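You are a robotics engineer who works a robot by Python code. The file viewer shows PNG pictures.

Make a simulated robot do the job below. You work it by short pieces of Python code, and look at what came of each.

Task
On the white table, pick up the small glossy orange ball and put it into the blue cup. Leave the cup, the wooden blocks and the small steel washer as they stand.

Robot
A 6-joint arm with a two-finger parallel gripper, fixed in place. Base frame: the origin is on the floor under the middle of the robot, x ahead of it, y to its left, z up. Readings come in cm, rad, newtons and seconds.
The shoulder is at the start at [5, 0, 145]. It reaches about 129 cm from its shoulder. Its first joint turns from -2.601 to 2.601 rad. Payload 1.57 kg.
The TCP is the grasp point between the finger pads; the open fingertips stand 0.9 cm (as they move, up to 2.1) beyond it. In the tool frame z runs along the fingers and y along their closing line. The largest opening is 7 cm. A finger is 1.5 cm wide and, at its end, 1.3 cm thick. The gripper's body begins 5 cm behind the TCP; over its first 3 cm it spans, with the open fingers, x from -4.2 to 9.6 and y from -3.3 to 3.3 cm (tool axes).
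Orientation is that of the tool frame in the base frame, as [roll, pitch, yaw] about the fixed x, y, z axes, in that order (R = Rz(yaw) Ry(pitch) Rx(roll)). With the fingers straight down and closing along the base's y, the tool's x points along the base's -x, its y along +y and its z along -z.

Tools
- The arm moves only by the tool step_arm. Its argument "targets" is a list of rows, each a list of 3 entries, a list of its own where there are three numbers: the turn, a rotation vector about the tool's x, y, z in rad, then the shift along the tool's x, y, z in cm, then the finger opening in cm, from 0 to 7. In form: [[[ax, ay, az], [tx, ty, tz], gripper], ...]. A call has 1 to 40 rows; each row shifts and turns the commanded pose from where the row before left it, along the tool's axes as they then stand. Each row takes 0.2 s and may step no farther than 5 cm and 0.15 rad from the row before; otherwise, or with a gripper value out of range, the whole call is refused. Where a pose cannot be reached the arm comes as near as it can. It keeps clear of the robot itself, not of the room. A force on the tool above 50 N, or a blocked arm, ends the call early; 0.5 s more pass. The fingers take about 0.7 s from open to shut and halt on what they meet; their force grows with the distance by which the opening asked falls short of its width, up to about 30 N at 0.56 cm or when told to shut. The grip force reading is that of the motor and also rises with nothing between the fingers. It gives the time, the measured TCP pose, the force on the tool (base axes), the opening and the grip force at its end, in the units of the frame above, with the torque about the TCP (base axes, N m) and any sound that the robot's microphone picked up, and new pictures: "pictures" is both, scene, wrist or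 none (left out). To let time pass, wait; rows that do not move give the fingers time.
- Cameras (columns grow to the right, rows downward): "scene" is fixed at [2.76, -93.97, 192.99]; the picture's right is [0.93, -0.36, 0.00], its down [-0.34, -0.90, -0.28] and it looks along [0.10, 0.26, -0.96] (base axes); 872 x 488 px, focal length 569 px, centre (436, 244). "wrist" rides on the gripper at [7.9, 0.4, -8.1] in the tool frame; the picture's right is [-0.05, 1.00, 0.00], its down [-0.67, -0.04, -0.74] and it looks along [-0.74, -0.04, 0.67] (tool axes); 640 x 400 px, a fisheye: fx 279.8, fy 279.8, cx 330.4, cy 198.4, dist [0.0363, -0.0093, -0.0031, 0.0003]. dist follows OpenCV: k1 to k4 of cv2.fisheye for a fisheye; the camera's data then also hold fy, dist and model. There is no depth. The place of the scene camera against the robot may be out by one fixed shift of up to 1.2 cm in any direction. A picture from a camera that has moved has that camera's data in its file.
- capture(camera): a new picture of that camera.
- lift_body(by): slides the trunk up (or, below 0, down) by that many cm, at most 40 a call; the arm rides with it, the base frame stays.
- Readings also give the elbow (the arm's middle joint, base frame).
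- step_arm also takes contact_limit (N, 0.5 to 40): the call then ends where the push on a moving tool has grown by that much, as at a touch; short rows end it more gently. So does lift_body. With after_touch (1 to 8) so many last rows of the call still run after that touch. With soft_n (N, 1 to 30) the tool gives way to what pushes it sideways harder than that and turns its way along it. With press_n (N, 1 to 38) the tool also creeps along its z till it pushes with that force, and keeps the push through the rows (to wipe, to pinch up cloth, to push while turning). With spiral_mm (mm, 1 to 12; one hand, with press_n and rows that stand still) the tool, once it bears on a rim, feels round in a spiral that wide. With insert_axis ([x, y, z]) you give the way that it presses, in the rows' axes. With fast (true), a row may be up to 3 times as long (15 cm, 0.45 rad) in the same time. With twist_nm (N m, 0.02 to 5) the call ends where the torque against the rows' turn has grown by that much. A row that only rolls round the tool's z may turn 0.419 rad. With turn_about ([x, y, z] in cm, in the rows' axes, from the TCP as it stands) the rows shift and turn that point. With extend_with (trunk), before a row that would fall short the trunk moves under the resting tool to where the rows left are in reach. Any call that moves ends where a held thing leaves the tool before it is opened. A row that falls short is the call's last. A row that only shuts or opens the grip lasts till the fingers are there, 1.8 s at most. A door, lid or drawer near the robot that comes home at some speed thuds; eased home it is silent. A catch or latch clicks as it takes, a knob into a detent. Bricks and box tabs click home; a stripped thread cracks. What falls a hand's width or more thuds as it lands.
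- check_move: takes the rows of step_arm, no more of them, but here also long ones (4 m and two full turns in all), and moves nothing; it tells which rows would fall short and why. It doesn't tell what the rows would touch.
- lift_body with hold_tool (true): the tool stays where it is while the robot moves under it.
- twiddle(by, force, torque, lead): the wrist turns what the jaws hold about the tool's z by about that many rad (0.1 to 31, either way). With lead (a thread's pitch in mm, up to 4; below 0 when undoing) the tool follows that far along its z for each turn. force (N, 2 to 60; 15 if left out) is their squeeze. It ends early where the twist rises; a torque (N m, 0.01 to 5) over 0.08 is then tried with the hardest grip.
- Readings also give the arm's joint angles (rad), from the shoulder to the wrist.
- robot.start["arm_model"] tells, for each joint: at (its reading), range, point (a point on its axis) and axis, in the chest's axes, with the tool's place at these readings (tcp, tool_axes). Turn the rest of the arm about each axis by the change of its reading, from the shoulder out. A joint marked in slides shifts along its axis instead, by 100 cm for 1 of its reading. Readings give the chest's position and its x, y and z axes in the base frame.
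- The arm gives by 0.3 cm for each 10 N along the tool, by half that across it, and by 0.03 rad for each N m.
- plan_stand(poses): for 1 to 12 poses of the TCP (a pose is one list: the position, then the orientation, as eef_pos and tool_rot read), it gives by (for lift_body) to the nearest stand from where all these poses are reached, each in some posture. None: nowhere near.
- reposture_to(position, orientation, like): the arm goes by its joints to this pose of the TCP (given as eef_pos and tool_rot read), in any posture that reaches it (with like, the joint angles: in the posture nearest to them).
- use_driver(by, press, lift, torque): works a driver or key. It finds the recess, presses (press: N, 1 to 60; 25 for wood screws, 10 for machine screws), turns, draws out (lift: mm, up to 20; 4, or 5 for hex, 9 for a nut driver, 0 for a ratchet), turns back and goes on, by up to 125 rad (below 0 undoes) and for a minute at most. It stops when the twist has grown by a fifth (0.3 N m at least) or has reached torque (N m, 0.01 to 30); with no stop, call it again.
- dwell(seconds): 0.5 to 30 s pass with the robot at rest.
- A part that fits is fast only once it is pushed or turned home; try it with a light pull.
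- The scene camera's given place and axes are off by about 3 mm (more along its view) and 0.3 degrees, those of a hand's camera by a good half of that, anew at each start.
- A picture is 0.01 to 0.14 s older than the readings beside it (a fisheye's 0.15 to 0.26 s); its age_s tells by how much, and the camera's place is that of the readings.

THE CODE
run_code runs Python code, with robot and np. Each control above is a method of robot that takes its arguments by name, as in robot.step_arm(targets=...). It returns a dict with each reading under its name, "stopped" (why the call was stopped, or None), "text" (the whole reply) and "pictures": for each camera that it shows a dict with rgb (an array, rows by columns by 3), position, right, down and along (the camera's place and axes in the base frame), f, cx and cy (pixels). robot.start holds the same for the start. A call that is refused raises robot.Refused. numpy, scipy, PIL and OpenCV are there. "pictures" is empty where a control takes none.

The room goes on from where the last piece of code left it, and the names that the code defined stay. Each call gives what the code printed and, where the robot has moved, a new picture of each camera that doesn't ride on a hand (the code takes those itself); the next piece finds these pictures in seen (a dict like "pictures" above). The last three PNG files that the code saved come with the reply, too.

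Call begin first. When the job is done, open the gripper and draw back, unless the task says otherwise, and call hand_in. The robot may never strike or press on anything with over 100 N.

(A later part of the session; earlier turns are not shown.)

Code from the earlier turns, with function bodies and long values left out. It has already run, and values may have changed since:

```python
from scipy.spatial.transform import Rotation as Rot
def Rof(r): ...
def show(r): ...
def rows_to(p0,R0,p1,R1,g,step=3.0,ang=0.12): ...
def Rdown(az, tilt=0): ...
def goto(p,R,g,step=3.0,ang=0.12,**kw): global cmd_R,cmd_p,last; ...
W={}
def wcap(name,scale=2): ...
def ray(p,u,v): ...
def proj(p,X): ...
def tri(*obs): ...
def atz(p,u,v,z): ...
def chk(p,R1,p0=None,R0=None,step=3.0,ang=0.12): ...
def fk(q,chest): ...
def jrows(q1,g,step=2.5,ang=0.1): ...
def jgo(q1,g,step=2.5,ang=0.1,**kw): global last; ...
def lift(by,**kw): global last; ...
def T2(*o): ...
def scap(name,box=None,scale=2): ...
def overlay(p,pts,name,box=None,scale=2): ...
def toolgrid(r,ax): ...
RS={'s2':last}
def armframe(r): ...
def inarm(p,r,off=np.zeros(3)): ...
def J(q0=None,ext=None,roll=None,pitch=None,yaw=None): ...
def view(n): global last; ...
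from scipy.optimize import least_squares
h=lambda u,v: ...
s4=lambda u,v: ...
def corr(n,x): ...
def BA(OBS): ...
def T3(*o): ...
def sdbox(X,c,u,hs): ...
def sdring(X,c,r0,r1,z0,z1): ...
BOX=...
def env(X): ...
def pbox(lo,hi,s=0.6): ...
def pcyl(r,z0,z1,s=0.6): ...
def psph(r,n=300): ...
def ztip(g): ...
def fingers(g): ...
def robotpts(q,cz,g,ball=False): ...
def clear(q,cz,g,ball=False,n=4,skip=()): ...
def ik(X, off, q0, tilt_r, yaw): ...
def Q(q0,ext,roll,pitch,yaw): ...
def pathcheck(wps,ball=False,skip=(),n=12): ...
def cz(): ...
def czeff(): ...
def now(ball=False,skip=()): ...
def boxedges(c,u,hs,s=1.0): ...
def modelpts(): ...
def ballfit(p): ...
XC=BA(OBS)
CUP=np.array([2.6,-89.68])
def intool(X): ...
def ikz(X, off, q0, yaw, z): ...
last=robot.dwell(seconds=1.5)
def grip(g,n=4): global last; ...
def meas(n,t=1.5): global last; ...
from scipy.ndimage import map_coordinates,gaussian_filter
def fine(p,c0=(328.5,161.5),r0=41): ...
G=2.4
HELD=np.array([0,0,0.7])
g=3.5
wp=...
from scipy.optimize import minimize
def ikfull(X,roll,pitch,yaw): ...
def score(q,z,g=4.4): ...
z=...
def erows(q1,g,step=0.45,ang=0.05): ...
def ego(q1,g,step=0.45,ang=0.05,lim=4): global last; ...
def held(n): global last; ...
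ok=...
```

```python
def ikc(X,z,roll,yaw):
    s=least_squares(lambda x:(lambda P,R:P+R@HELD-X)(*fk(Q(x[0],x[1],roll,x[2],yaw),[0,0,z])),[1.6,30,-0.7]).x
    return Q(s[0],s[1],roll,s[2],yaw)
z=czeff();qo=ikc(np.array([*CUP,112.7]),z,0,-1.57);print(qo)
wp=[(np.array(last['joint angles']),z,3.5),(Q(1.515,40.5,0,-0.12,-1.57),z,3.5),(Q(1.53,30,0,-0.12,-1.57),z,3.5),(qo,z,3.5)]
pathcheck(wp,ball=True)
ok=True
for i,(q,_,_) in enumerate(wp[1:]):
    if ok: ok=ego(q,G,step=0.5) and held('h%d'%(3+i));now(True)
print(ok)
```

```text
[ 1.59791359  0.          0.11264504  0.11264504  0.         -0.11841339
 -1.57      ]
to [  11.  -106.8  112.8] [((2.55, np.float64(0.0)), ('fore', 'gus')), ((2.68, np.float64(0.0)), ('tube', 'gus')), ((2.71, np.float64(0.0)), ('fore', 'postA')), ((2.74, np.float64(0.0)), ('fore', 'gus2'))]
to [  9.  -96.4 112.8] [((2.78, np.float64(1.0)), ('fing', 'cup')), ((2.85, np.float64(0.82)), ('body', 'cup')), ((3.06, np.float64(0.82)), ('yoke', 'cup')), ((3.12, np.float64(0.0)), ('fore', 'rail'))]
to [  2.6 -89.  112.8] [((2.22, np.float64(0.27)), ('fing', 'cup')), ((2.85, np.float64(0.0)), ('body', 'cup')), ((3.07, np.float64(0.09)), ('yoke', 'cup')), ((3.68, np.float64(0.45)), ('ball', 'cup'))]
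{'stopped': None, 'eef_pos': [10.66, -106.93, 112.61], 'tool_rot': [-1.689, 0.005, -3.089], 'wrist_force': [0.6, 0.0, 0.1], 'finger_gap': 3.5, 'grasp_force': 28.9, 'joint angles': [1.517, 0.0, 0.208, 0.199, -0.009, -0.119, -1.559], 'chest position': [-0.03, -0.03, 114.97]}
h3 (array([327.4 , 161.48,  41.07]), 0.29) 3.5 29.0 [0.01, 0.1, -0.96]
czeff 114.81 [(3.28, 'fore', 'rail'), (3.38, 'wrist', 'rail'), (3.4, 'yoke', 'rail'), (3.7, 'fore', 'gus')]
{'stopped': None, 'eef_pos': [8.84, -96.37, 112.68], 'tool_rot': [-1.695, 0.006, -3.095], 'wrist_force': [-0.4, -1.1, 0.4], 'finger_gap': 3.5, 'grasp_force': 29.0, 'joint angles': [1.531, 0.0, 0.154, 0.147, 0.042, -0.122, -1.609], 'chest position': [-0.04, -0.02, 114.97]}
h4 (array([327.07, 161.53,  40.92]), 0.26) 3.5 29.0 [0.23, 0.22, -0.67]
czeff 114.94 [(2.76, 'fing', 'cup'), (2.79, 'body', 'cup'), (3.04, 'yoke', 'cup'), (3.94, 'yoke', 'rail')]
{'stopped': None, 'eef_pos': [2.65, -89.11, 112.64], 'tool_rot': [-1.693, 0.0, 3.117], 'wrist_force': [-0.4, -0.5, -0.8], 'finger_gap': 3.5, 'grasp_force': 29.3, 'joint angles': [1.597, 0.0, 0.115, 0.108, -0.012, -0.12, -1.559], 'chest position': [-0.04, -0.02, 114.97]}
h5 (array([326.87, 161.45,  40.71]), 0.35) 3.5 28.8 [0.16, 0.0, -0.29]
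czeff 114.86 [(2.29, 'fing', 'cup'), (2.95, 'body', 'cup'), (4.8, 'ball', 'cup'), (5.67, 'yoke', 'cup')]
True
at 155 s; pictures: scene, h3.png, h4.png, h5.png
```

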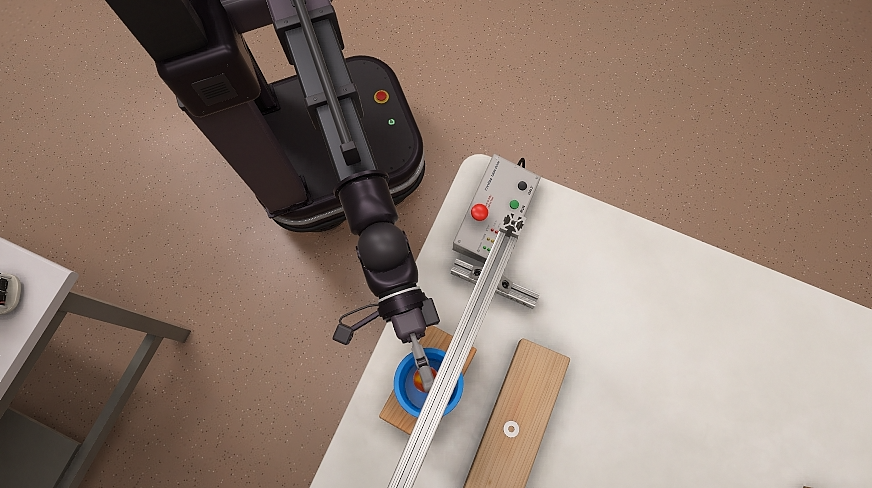

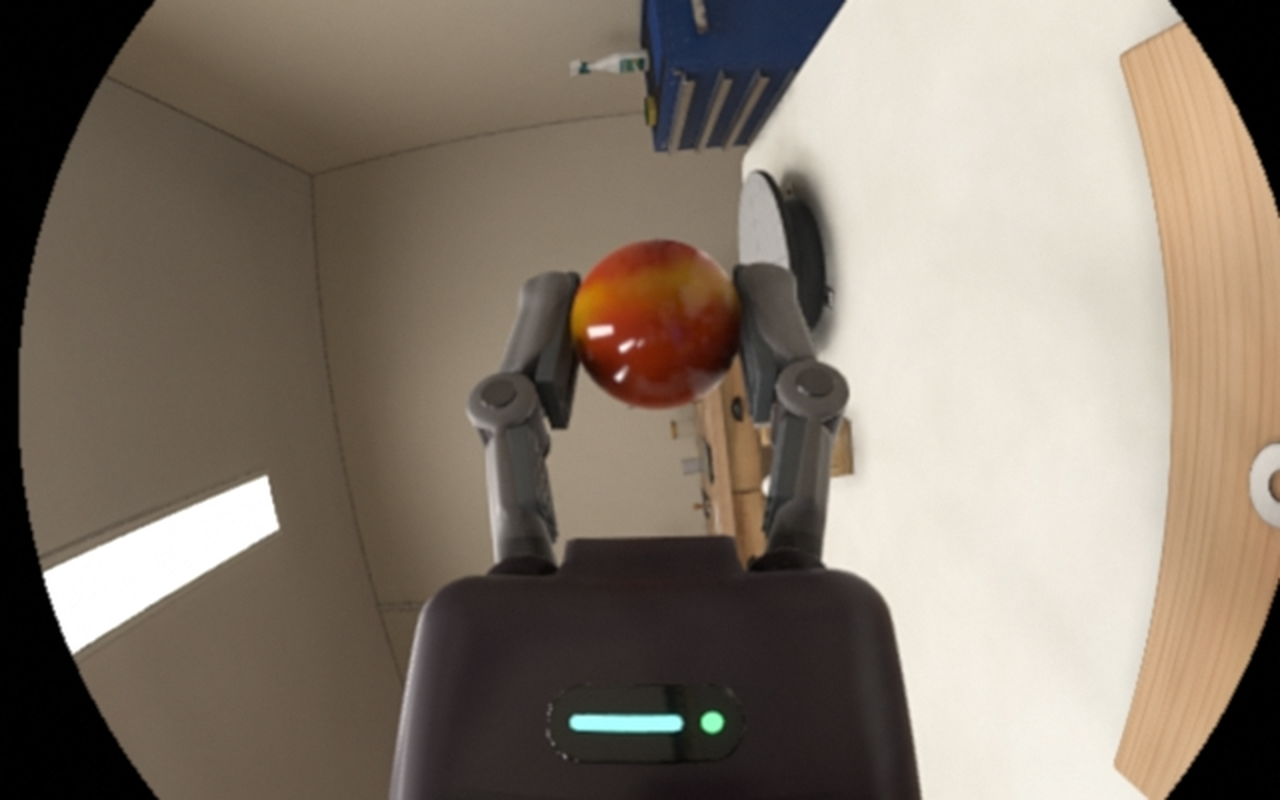

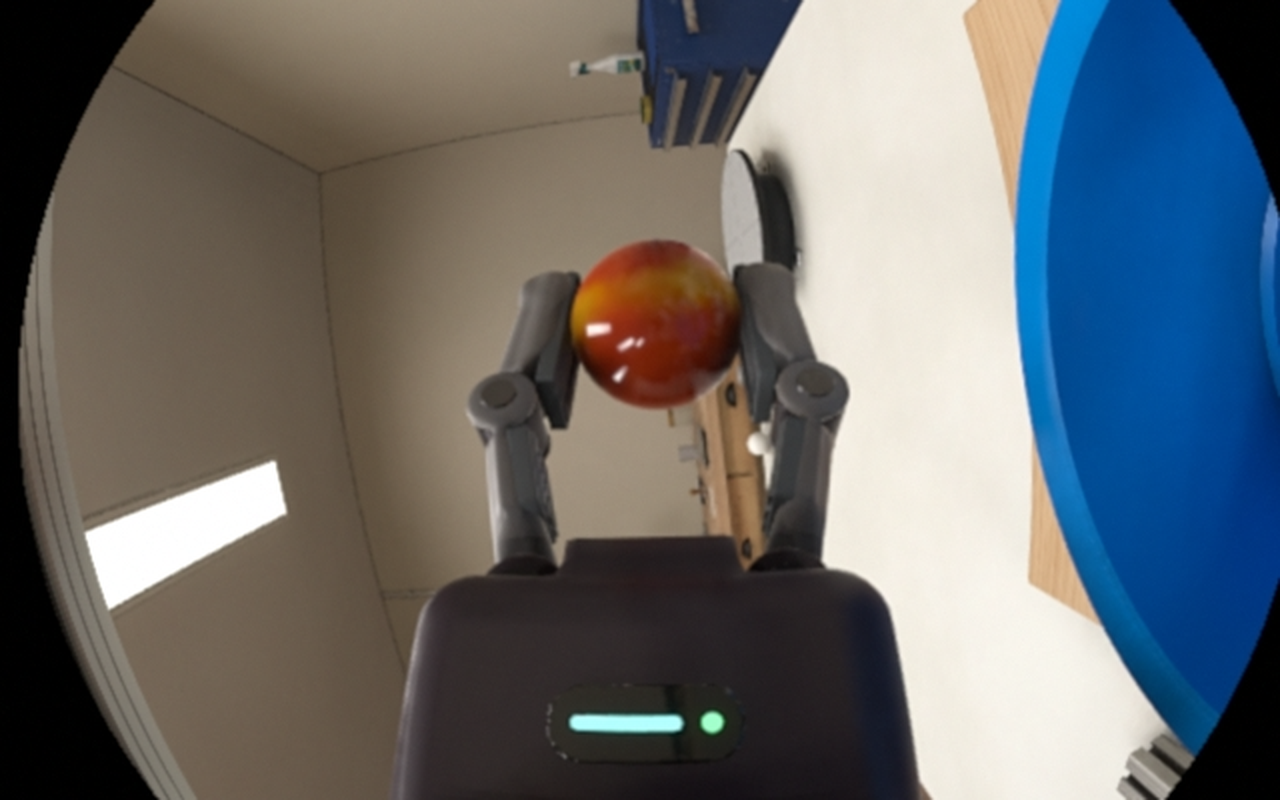

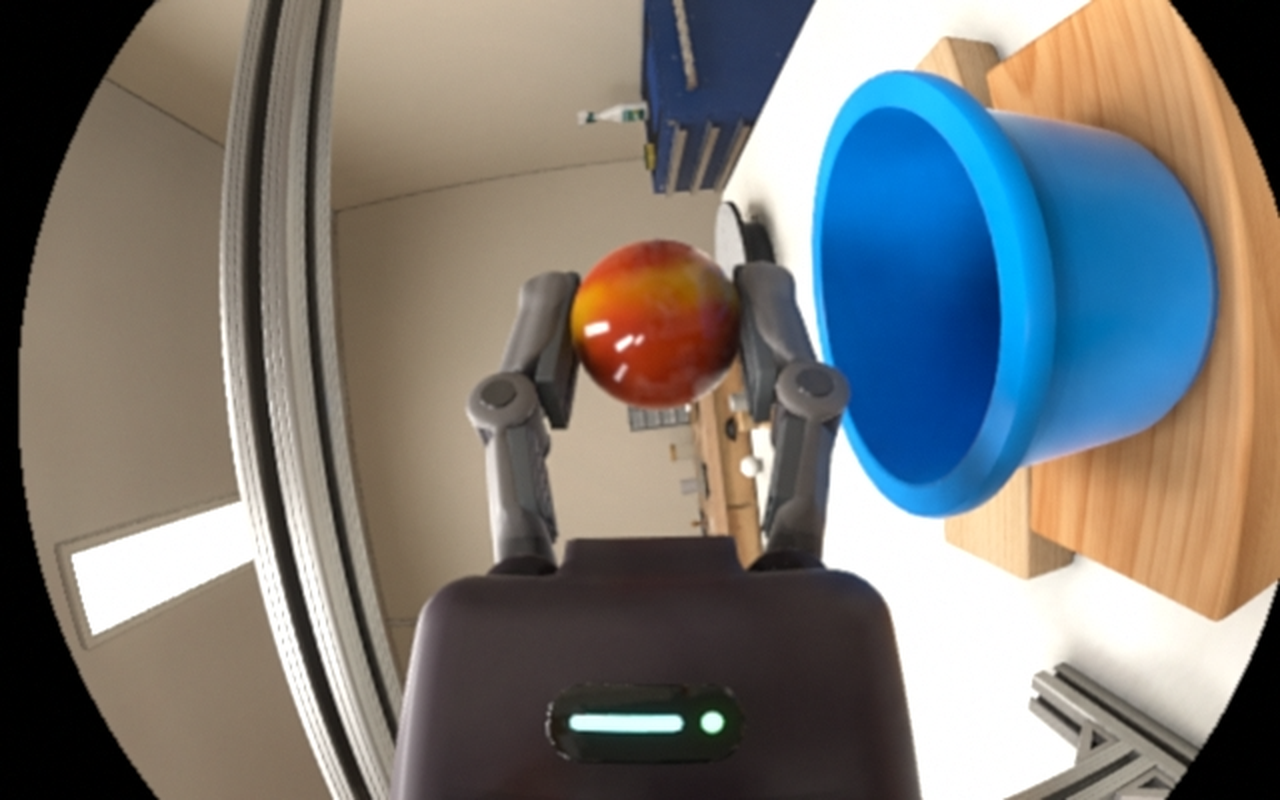

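```python
def fingers(g):
    zt=ztip(g)-0.2;o=[]
    for s in (1,-1):
        f=np.vstack([pbox([-.78,g/2,zt-3.3],[.78,g/2+1.3,zt],0.35),pbox([-.82,g/2+0.1,zt-4.4],[.82,g/2+1.58,zt-3.2],0.4)])
        l=np.array([[x,(1.9+.5)*(1-t)+(g/2+1.3)*t,-5.3*(1-t)+(zt-4.2)*t] for t in np.linspace(0,1,6) for x in(-.7,.7)])
        f=np.vstack([f,l]);f[:,1]*=s;o.append(f)
    return np.vstack(o)
st=[(119,111.3,0.0,-1.57),(123,110.6,0.05,-1.57),(126.5,109.6,0.17,-1.2)]
wp=[(np.array(last['joint angles']),czeff(),3.5)]
for z,zb,ro,ya in st:
    wp.append((wp[-1][0],z,3.5));wp.append((ikc(np.array([*CUP,zb]),z,ro,ya),z,3.5));print(wp[-1][0].round(3))
pathcheck(wp,ball=True,n=8)
ok=True
for i,(z,zb,ro,ya) in enumerate(st):
    if ok:
        lift(z-czeff(),contact_limit=6);ok=last['stopped'] is None
    if ok: ok=ego(ikc(np.array([*CUP,zb]),czeff(),ro,ya),G) and held('k%d'%i);now(True)
print(ok)
```

```text
[ 1.598  0.     0.12   0.12   0.    -0.411 -1.57 ]
[ 1.605  0.     0.135  0.135  0.05  -0.7   -1.57 ]
[ 1.63   0.     0.164  0.164  0.17  -1.095 -1.2  ]
to [  2.8 -89.  116.8] [((2.25, np.float64(1.0)), ('fing', 'rail')), ((2.41, np.float64(0.0)), ('fing', 'cup')), ((2.95, np.float64(0.0)), ('body', 'cup')), ((3.25, np.float64(1.0)), ('body', 'rail'))]
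to [  2.6 -89.  111.6] [((1.96, np.float64(1.0)), ('fing', 'cup')), ((2.25, np.float64(0.0)), ('fing', 'rail')), ((3.25, np.float64(0.0)), ('body', 'rail')), ((3.63, np.float64(0.0)), ('ball', 'rail'))]
to [  2.6 -89.  115.6] [((1.96, np.float64(0.0)), ('fing', 'cup')), ((2.57, np.float64(1.0)), ('body', 'rail')), ((2.85, np.float64(1.0)), ('fing', 'rail')), ((3.71, np.float64(0.0)), ('body', 'cup'))]
to [  2.6 -89.1 111.1] [((2.04, np.float64(1.0)), ('fing', 'cup')), ((2.57, np.float64(0.0)), ('body', 'rail')), ((2.85, np.float64(0.0)), ('fing', 'rail')), ((3.5, np.float64(1.0)), ('ball', 'cup'))]
to [  2.6 -89.1 114.6] [((1.92, np.float64(1.0)), ('body', 'rail')), ((2.04, np.float64(0.0)), ('fing', 'cup')), ((3.29, np.float64(1.0)), ('yoke', 'rail')), ((3.31, np.float64(1.0)), ('fing', 'rail'))]
to [  2.5 -89.4 110.2] [((1.36, np.float64(1.0)), ('fing', 'cup')), ((1.91, np.float64(0.57)), ('body', 'rail')), ((2.65, np.float64(1.0)), ('yoke', 'rail')), ((2.92, np.float64(1.0)), ('ball', 'cup'))]
{'stopped': None, 'eef_pos': [2.64, -88.93, 116.85], 'tool_rot': [-1.686, -0.001, 3.118], 'wrist_force': [0.2, -0.2, -1.2], 'finger_gap': 3.5, 'grasp_force': 29.2, 'joint angles': [1.595, 0.0, 0.115, 0.108, -0.016, -0.115, -1.555], 'chest position': [-0.13, -0.02, 118.97]}
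{'stopped': None, 'eef_pos': [2.45, -89.15, 111.56], 'tool_rot': [-1.979, -0.003, 3.112], 'wrist_force': [-0.6, -0.1, -1.2], 'finger_gap': 3.5, 'grasp_force': 29.3, 'joint angles': [1.599, 0.0, 0.124, 0.117, -0.007, -0.408, -1.566], 'chest position': [-0.13, -0.02, 118.97]}
k0 (array([326.42, 161.81,  40.41]), 0.57) 3.5 29.4 [-0.04, -0.35, -0.43]
czeff 118.95 [(1.99, 'fing', 'cup'), (3.65, 'body', 'cup'), (3.84, 'ball', 'cup'), (5.69, 'body', 'rail')]
{'stopped': None, 'eef_pos': [2.49, -89.23, 115.62], 'tool_rot': [-1.979, -0.003, 3.112], 'wrist_force': [0.8, 0.5, -0.9], 'finger_gap': 3.5, 'grasp_force': 28.9, 'joint angles': [1.599, 0.0, 0.124, 0.117, -0.009, -0.408, -1.564], 'chest position': [-0.1, 0.12, 123.01]}
{'stopped': None, 'eef_pos': [2.5, -89.12, 111.01], 'tool_rot': [-2.27, 0.053, 3.104], 'wrist_force': [0.4, -1.5, -2.1], 'finger_gap': 3.5, 'grasp_force': 29.2, 'joint angles': [1.604, 0.0, 0.138, 0.131, 0.047, -0.698, -1.564], 'chest position': [-0.1, 0.11, 123.01]}
k1 (array([329.04, 160.3 ,  41.39]), 0.7) 3.5 29.0 [-0.11, -0.22, -0.61]
czeff 122.96 [(2.03, 'fing', 'cup'), (3.46, 'ball', 'cup'), (4.17, 'body', 'rail'), (4.55, 'yoke', 'rail')]
{'stopped': None, 'eef_pos': [2.56, -89.05, 114.46], 'tool_rot': [-2.265, 0.052, 3.104], 'wrist_force': [-0.5, 0.8, -0.2], 'finger_gap': 3.5, 'grasp_force': 28.7, 'joint angles': [1.604, 0.0, 0.138, 0.131, 0.047, -0.695, -1.564], 'chest position': [-0.04, -0.07, 126.57]}
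{'stopped': None, 'eef_pos': [2.62, -89.36, 110.37], 'tool_rot': [-2.744, 0.324, 2.741], 'wrist_force': [0.7, 0.1, -1.7], 'finger_gap': 3.5, 'grasp_force': 29.2, 'joint angles': [1.63, 0.0, 0.166, 0.161, 0.166, -1.089, -1.204], 'chest position': [-0.02, -0.08, 126.63]}
k2 (array([327.87, 160.72,  42.1 ]), 0.19) 3.5 29.5 [-0.25, -0.03, -0.42]
czeff 126.61 [(1.46, 'fing', 'cup'), (2.07, 'body', 'rail'), (2.63, 'yoke', 'rail'), (2.95, 'ball', 'cup')]
True
at 176 s; pictures: scene, k0.png, k1.png, k2.png
```

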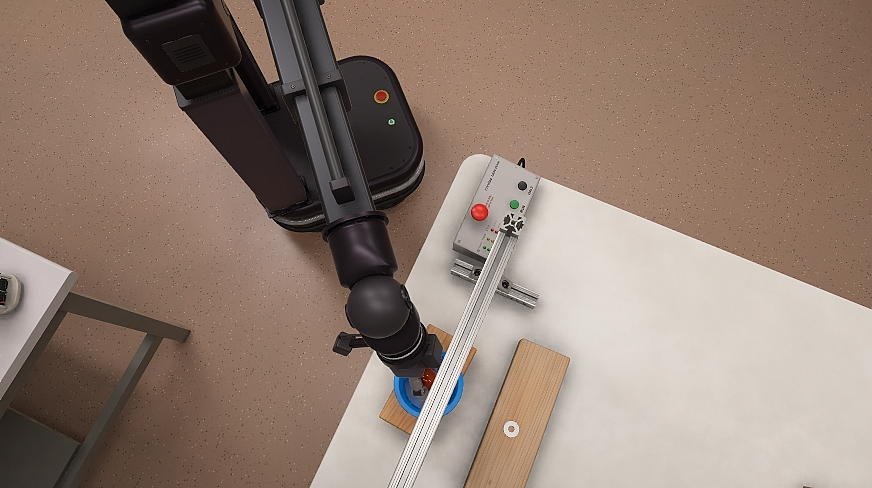

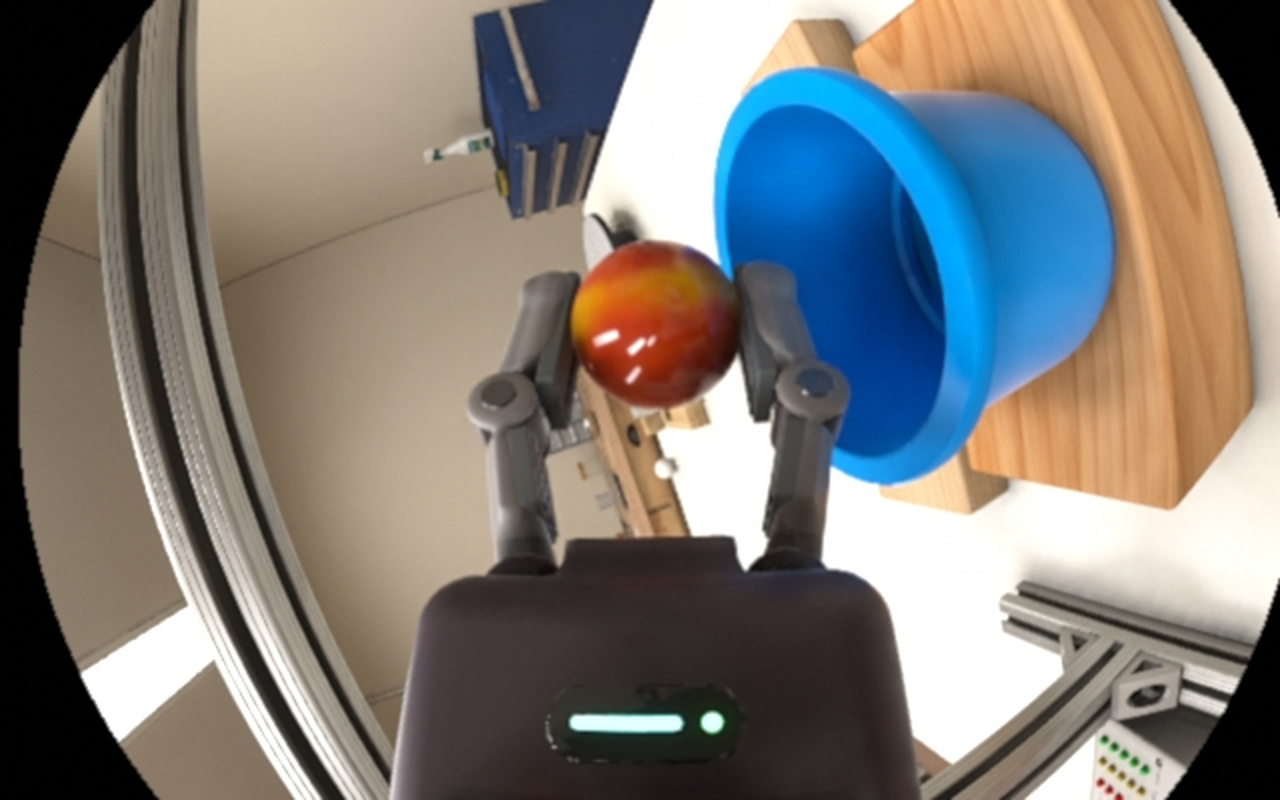

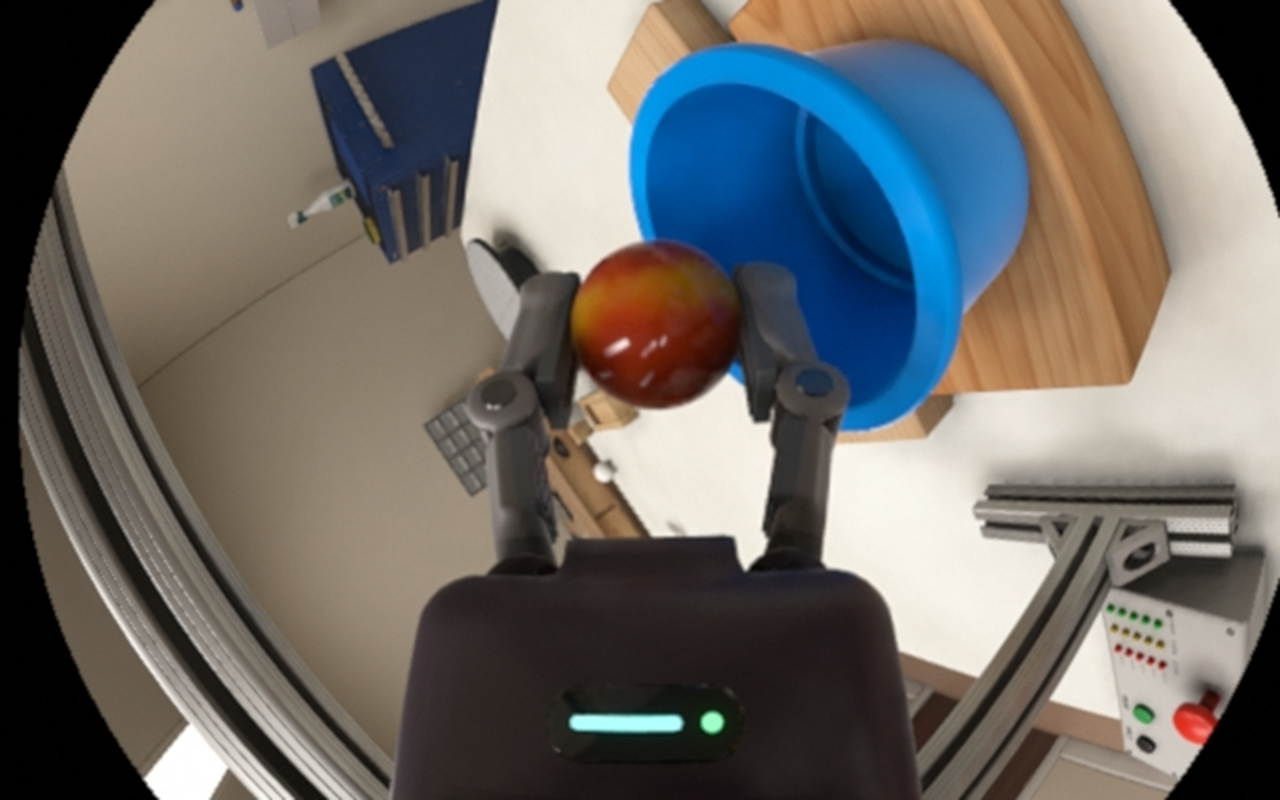

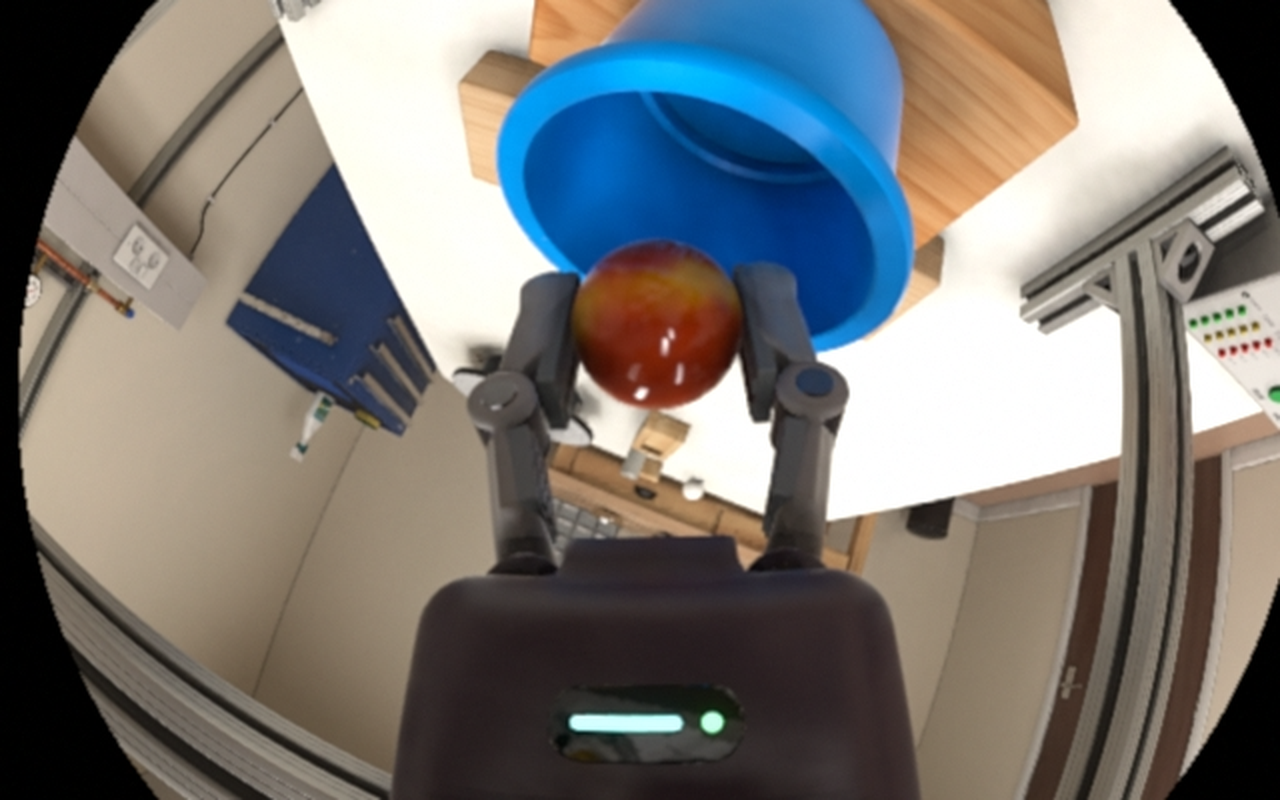

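```python
inner={'h5':[(822,260),(840,145),(892,107),(950,145),(990,240),(1000,320),(985,420),(920,484),(865,435)],
'k0':[(727,200),(750,130),(795,105),(860,130),(920,220),(944,330),(932,410),(880,456)],
'k1':[(646,175),(670,110),(730,84),(800,105),(880,180),(915,290),(902,365),(865,398)],
'k2':[(523,170),(555,115),(640,91),(730,107),(820,165),(865,230),(872,280),(850,320),(545,232)]}
outer={'h5':[(812,250),(835,125),(895,70),(960,90),(1030,180),(1056,310),(1025,455),(935,517)],'k0':[(714,200),(810,68),(994,310),(885,483)],'k1':[(629,165),(745,43),(962,300),(860,431)],'k2':[(497,160),(665,41),(914,245),(830,350)]}
floor={'k1':[(808,125),(815,185),(850,240),(905,275)],'k2':[(660,105),(700,140),(760,162),(815,165)]}
def cfit(D,x0,fix=None):
    def f(x):
        r=[]
        for n,L in D.items():
            p=corr(n,XC)
            for u,v in L:
                X=atz(p,*h(u,v),x[2]) if False else (lambda o,d:o+d*(x[2]-o[2])/d[2])(*ray(p,*h(u,v)))
                r.append(np.hypot(*(X[:2]-x[:2]))-x[3])
        if fix is not None: r+=list(10*(x[:2]-fix))
        return r
    s=least_squares(f,x0,loss='soft_l1',f_scale=0.1);return s.x.round(2),np.abs(s.fun).mean().round(2)
ci=cfit(inner,[*CUP,107,4.3]);print(ci);print(cfit(outer,[*CUP,107,5]));print(cfit(floor,[*CUP,100.3,3.7],ci[0][:2]))
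def ringpts(c,r,z,col): return [([c[0]+r*np.cos(t),c[1]+r*np.sin(t),z],col) for t in np.linspace(0,6.28,60)]
pts=ringpts(ci[0],ci[0][3],ci[0][2],(255,255,0))+ringpts(ci[0],3.8,100.2,(255,0,0))+ringpts(ci[0],4.3,99.5,(0,255,0))+[(X,(255,0,255)) for k in['rail','block'] for X in boxedges(*BOX[k])]
overlay(corr('k1',XC),pts,'a.png');overlay(corr('k2',XC),pts,'b.png')
```

```text
(array([  2.9 , -90.17, 106.98,   4.5 ]), np.float64(0.07))
(array([  2.96, -90.18, 106.8 ,   5.52]), np.float64(0.13))
(array([  2.9 , -90.17,  99.55,   4.19]), np.float64(0.06))
at 176 s; pictures: a.png, b.png
```

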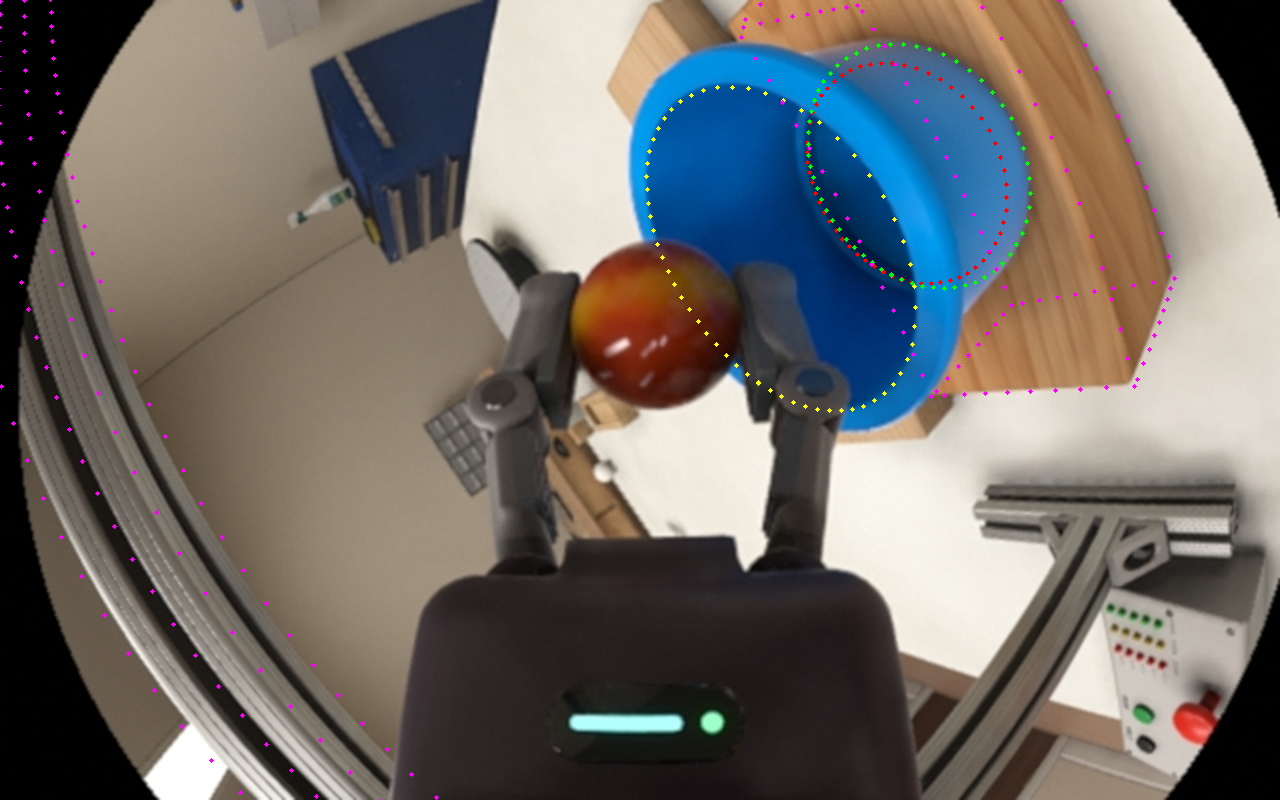

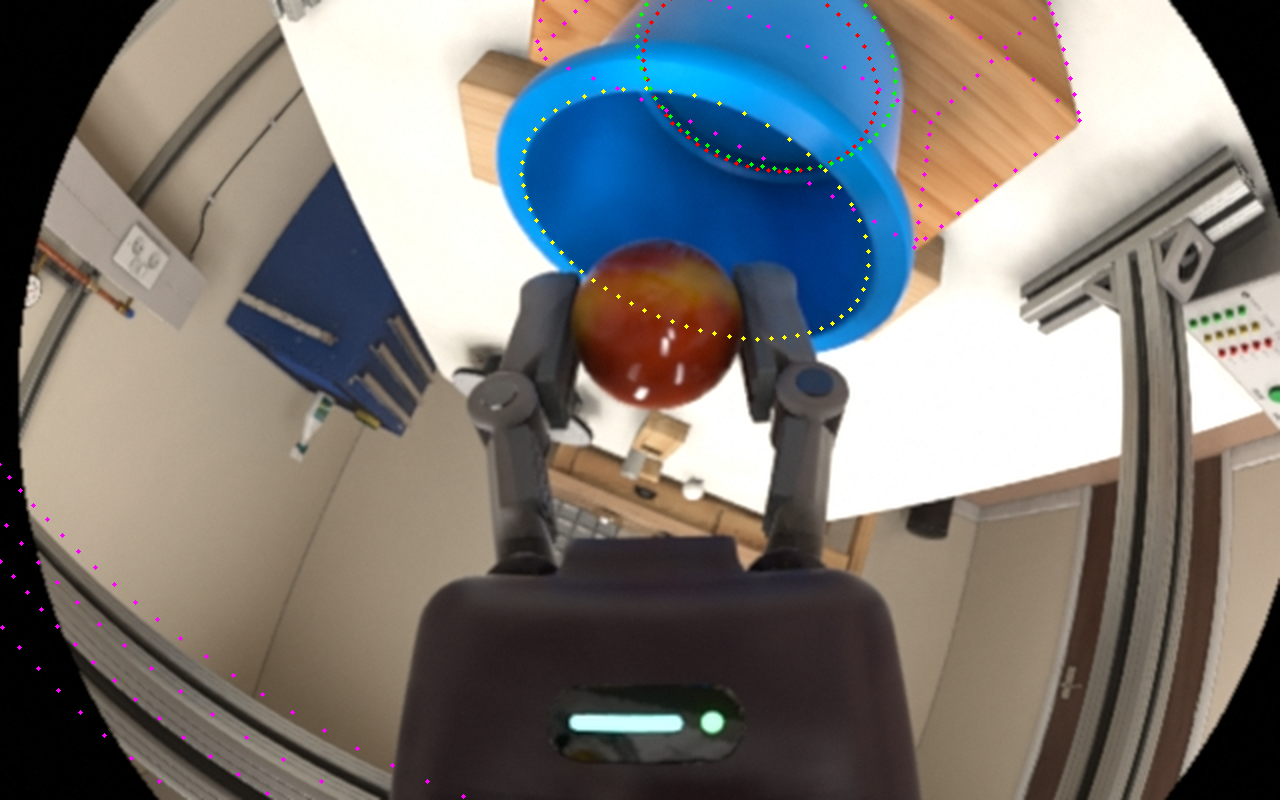

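```python
CUP=np.array([2.8,-89.95]);RIM=107.3
def env(X):
    d={k:sdbox(X,*v) for k,v in BOX.items()}
    d['cup']=np.minimum.reduce([sdring(X,CUP,4.35,5.4,RIM-1.0,RIM),sdring(X,CUP,4.25,4.8,103.5,RIM),sdring(X,CUP,4.05,4.6,99.5,103.5),sdring(X,CUP,-4.5,4.5,99.5,100.2)])
    d['table']=X[:,2]-91.2
    return d
def score(q,z,g=4.0):
    c=clear(q,z,g,True,n=8);return min(d-(0.6 if e=='rail' else 0) for d,k,e in c),c[:4]
for zb in[102.8,103.5,105.5,108]:
    def f(x):
        q,z=ikfull(np.array([CUP[0]+x[0],CUP[1]+x[1],zb]),x[2]/10,-np.pi/2+x[3]/10,-0.83);return -score(q,z)[0]
    x0=np.array([0.4,-0.4,1.8,1.8])
    s=minimize(f,x0,method='Nelder-Mead',options=dict(maxfev=90,initial_simplex=x0+np.vstack([np.zeros(4),np.diag([-.3,.3,.5,.5])])));x=s.x
    q,z=ikfull(np.array([CUP[0]+x[0],CUP[1]+x[1],zb]),x[2]/10,-np.pi/2+x[3]/10,-0.83);print(zb,x.round(2),q.round(3),round(z,1),score(q,z))
```

```text
102.8 [ 0.27 -0.3   1.84  1.69] [ 1.631  0.     0.195  0.195  0.184 -1.402 -0.83 ] 121.5 (0.46, [(0.46, 'fing', 'cup'), (0.65, 'body', 'cup'), (0.85, 'ball', 'cup'), (1.18, 'yoke', 'rail')])
103.5 [ 0.3  -0.32  1.82  1.81] [ 1.63   0.     0.194  0.194  0.182 -1.39  -0.83 ] 122.2 (0.44, [(0.44, 'fing', 'cup'), (1.08, 'yoke', 'rail'), (1.3, 'body', 'cup'), (1.32, 'wrist', 'rail')])
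105.5 [ 0.35 -0.41  2.26  2.21] [ 1.638  0.     0.19   0.19   0.226 -1.35  -0.83 ] 123.8 (0.56, [(0.56, 'fing', 'cup'), (1.41, 'yoke', 'rail'), (1.96, 'ball', 'cup'), (2.3, 'wrist', 'rail')])
108 [-0.14  0.12  3.35  2.15] [ 1.666  0.     0.188  0.188  0.335 -1.356 -0.83 ] 125.8 (0.85, [(0.85, 'fing', 'cup'), (2.38, 'ball', 'cup'), (2.58, 'yoke', 'rail'), (3.39, 'body', 'rail')])
at 176 s; pictures: none, as the robot has not moved
```

```python
def pose(dx,dy,roll,tilt): return ikfull(np.array([CUP[0]+dx,CUP[1]+dy,105]),roll,-np.pi/2+tilt,-0.83)[0]
qa=pose(0.15,-0.15,0.27,0.26);qb=pose(0.33,-0.36,0.205,0.195)
z0=czeff()
wp=[(np.array(last['joint angles']),z0,3.5),(qa,z0,3.5),(qa,124.2,3.5),(qb,124.2,3.5),(qb,121.6,3.5),(qb,121.6,4.0),(qb,124.2,4.0),(qa,124.2,4.0),(qa,128,4.0)]
pathcheck(wp,ball=True,n=6)
ok=ego(qa,G,step=0.35,lim=2.5) and held('k3');now(True)
pts=ringpts(CUP,4.35,107,(255,255,0))+ringpts(CUP,4.3,99.5,(0,255,0))
overlay(corr('k3',XC),pts,'k3.png')
```

```text
to [  2.8 -89.9 109.3] [((1.09, np.float64(1.0)), ('fing', 'cup')), ((1.72, np.float64(1.0)), ('yoke', 'rail')), ((2.07, np.float64(0.0)), ('body', 'rail')), ((2.51, np.float64(1.0)), ('ball', 'cup'))]
to [  2.8 -89.9 106.9] [((0.88, np.float64(1.0)), ('fing', 'cup')), ((1.72, np.float64(0.0)), ('yoke', 'rail')), ((2.29, np.float64(0.6)), ('ball', 'cup')), ((2.8, np.float64(0.0)), ('body', 'rail'))]
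to [  3.  -90.2 106.3] [((0.8, np.float64(0.6)), ('fing', 'cup')), ((0.92, np.float64(1.0)), ('yoke', 'rail')), ((1.77, np.float64(1.0)), ('wrist', 'rail')), ((2.01, np.float64(1.0)), ('ball', 'cup'))]
to [  3.  -90.2 103.7] [((0.63, np.float64(0.6)), ('fing', 'cup')), ((0.79, np.float64(1.0)), ('body', 'cup')), ((0.92, np.float64(0.0)), ('yoke', 'rail')), ((1.12, np.float64(1.0)), ('ball', 'cup'))]
to [  3.  -90.2 103.7] [((0.41, np.float64(1.0)), ('fing', 'cup')), ((0.79, np.float64(0.0)), ('body', 'cup')), ((1.12, np.float64(0.0)), ('ball', 'cup')), ((1.61, np.float64(0.0)), ('yoke', 'rail'))]
to [  3.  -90.2 106.3] [((0.41, np.float64(0.0)), ('fing', 'cup')), ((0.79, np.float64(0.0)), ('body', 'cup')), ((0.92, np.float64(1.0)), ('yoke', 'rail')), ((1.12, np.float64(0.0)), ('ball', 'cup'))]
to [  2.8 -89.9 106.9] [((0.6, np.float64(0.0)), ('fing', 'cup')), ((0.92, np.float64(0.0)), ('yoke', 'rail')), ((1.77, np.float64(0.0)), ('wrist', 'rail')), ((2.01, np.float64(0.0)), ('ball', 'cup'))]
to [  2.8 -89.9 110.7] [((0.69, np.float64(0.0)), ('fing', 'cup')), ((1.19, np.float64(1.0)), ('yoke', 'rail')), ((1.41, np.float64(1.0)), ('body', 'rail')), ((2.29, np.float64(0.0)), ('ball', 'cup'))]
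{'stopped': None, 'eef_pos': [2.55, -89.79, 109.29], 'tool_rot': [3.14, 0.375, 2.283], 'wrist_force': [-0.2, -0.4, -0.4], 'finger_gap': 3.5, 'grasp_force': 29.2, 'joint angles': [1.649, 0.0, 0.188, 0.182, 0.274, -1.311, -0.827], 'chest position': [-0.02, -0.09, 126.63]}
k3 (array([328.18, 160.95,  42.05]), 0.2) 3.5 29.3 [-0.37, -0.05, -0.47]
czeff 126.59 [(1.02, 'fing', 'cup'), (1.7, 'yoke', 'rail'), (2.45, 'ball', 'cup'), (2.8, 'body', 'rail')]
at 180 s; pictures: scene, k3.png
```

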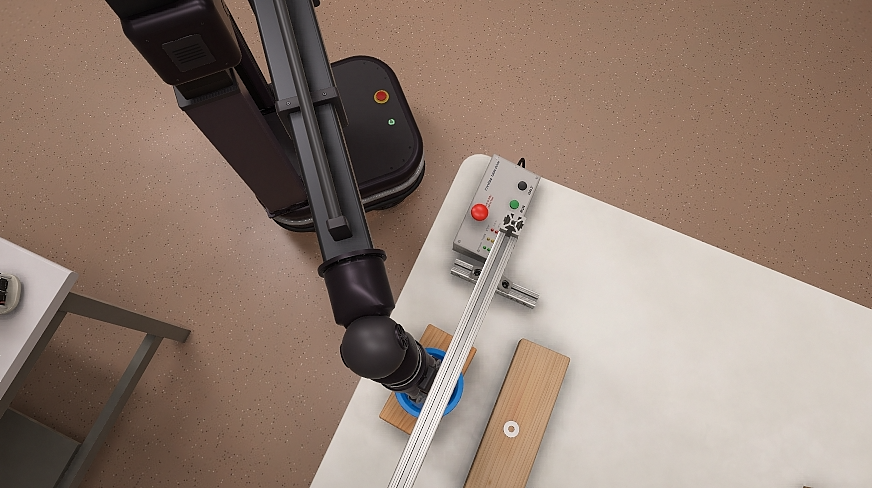

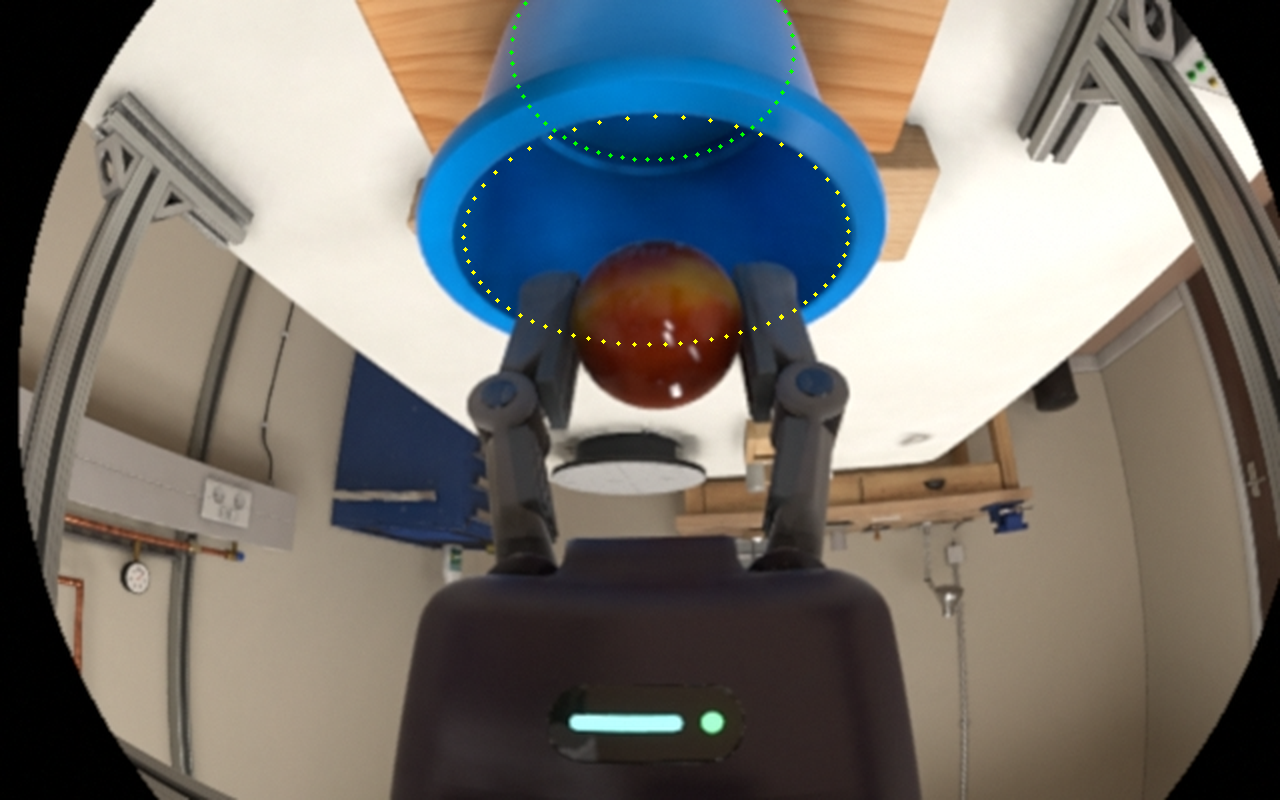

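```python
CUP=np.array([2.8,-90.03])
qb=pose(0.3,-0.3,0.215,0.205)
lift(124.2-czeff(),contact_limit=3);now(True);ok=last['stopped'] is None
if ok: ok=ego(qb,G,step=0.25,ang=0.02,lim=2.5) and held('k4');now(True)
print(ok)
scap('s6',(300,270,520,460),5)
```

```text
{'stopped': None, 'eef_pos': [2.85, -89.76, 107.02], 'tool_rot': [3.14, 0.375, 2.283], 'wrist_force': [0.0, -0.5, -0.1], 'finger_gap': 3.5, 'grasp_force': 28.9, 'joint angles': [1.649, 0.0, 0.188, 0.182, 0.274, -1.311, -0.827], 'chest position': [0.06, 0.02, 124.17]}
czeff 124.32 [(0.8, 'fing', 'cup'), (2.26, 'ball', 'cup'), (2.26, 'yoke', 'rail'), (3.69, 'wrist', 'rail')]
{'stopped': None, 'eef_pos': [2.89, -90.16, 106.55], 'tool_rot': [-3.135, 0.296, 2.312], 'wrist_force': [0.3, -0.2, -1.1], 'finger_gap': 3.5, 'grasp_force': 29.6, 'joint angles': [1.637, 0.0, 0.194, 0.187, 0.213, -1.363, -0.829], 'chest position': [0.07, 0.02, 124.2]}
k4 (array([328.43, 163.97,  42.11]), 0.24) 3.5 29.8 [0.17, 0.44, -0.54]
czeff 124.32 [(0.74, 'fing', 'cup'), (1.19, 'yoke', 'rail'), (2.19, 'ball', 'cup'), (2.19, 'wrist', 'rail')]
False
at 184 s; pictures: scene, k4.png, s6.png
```

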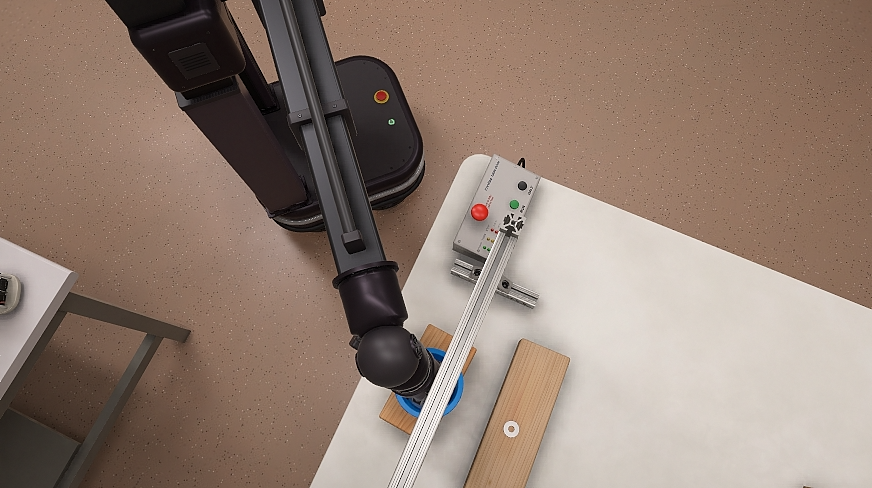

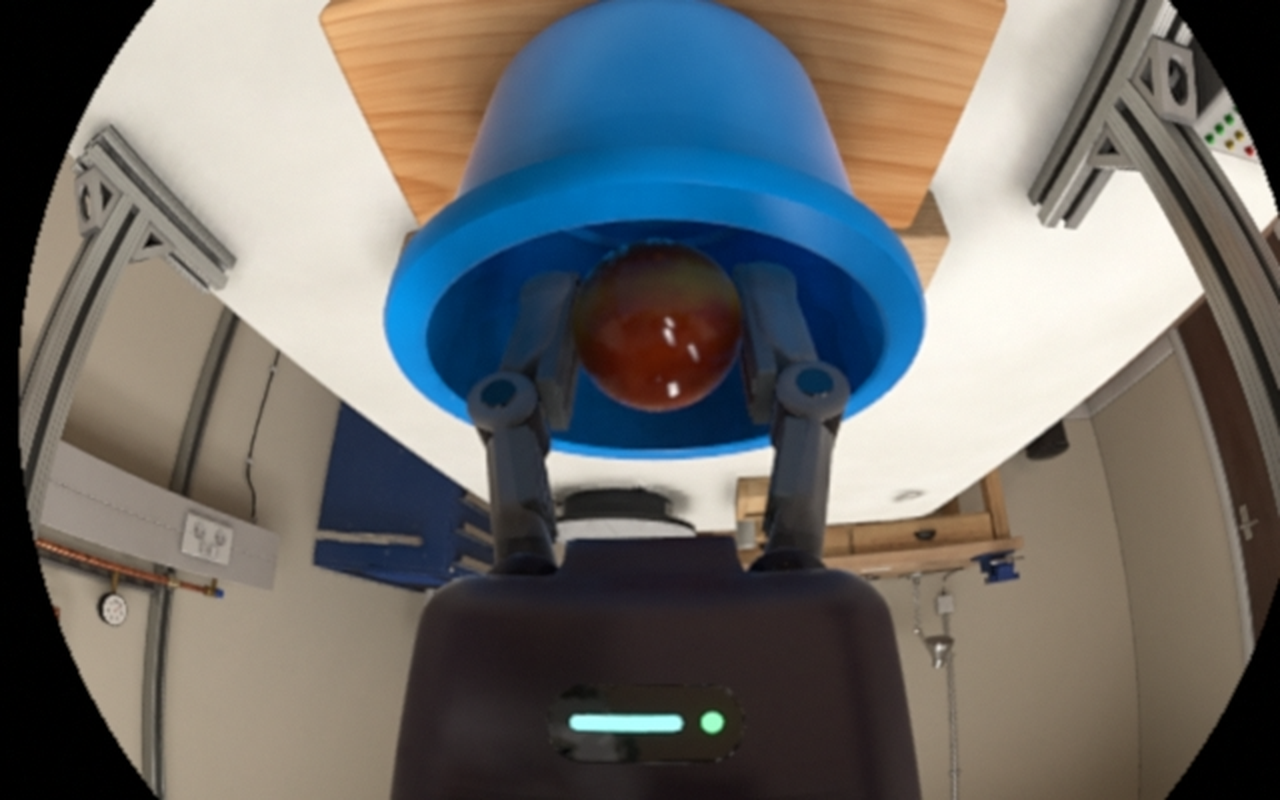

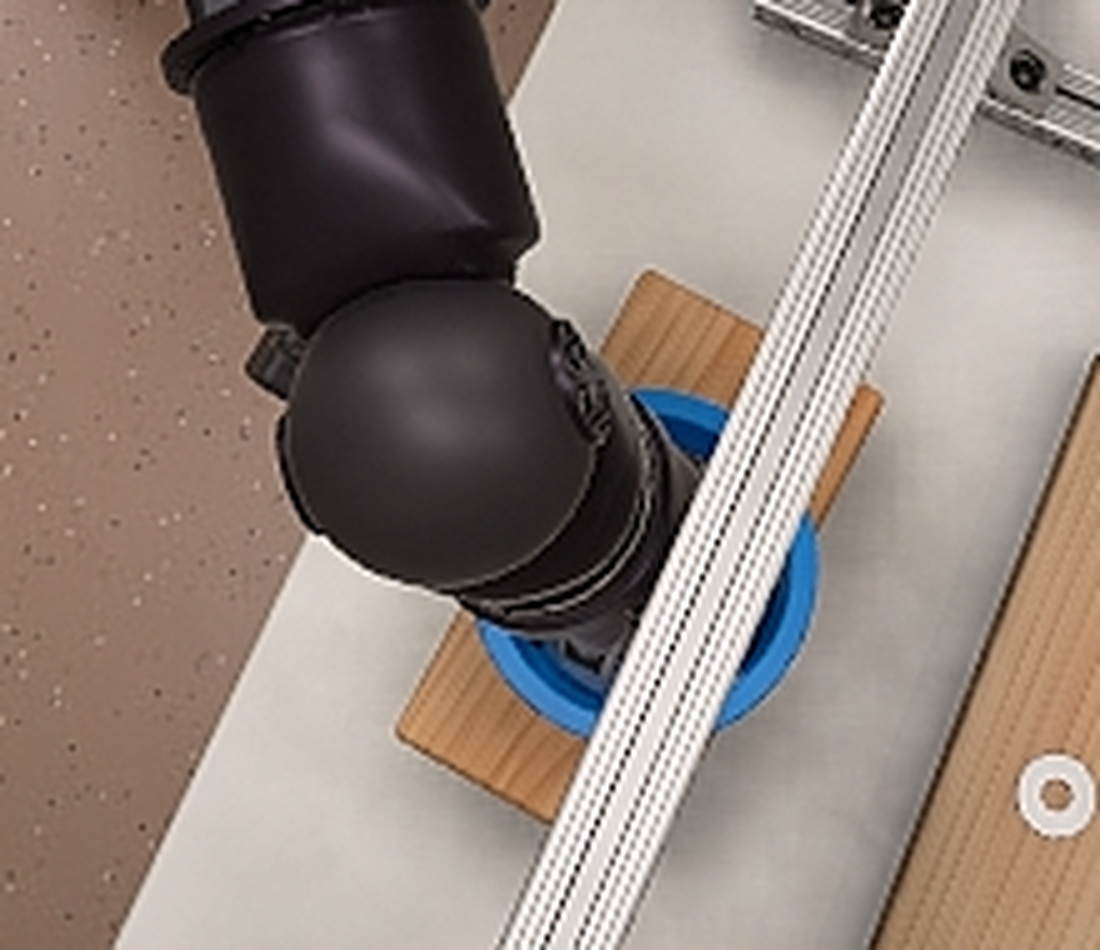

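```python
lift(121.5-czeff(),contact_limit=2.5);now(True);held('k5');print(last['text'])
```

```text
{'stopped': None, 'eef_pos': [2.98, -90.04, 103.6], 'tool_rot': [-3.135, 0.296, 2.312], 'wrist_force': [0.6, -0.4, -1.3], 'finger_gap': 3.5, 'grasp_force': 29.5, 'joint angles': [1.635, 0.0, 0.194, 0.187, 0.213, -1.361, -0.827], 'chest position': [-0.06, -0.02, 121.4]}
czeff 121.37 [(0.46, 'fing', 'cup'), (0.57, 'body', 'cup'), (0.98, 'ball', 'cup'), (1.63, 'ball', 'block')]
k5 (array([330.2 , 162.84,  42.87]), 3.1) 3.5 29.6 [0.19, -0.37, -0.45]
time_s: 187.2
eef_pos: [2.97, -90.04, 103.62]
tool_rot: [-3.135, 0.296, 2.312]
wrist_force: [-0.4, -0.3, -1.7]
mean force: [0.19, -0.37, -0.45]
torque: [0.02, 0.02, 0.03]
finger_gap: 3.5
grasp_force: 29.6
joint angles: [1.635, 0.0, 0.194, 0.187, 0.213, -1.361, -0.829]
elbow: [0.06, -75.39, 121.58]
trunk travel left (down, up): [-70.9, 26.1]
chest position: [-0.06, -0.02, 121.41]
chest axes: [[1.0, 0.0, 0.0002], [0.0, 1.0, 0.0001], [-0.0002, -0.0001, 1.0]]
at 187 s; pictures: scene, k5.png
```

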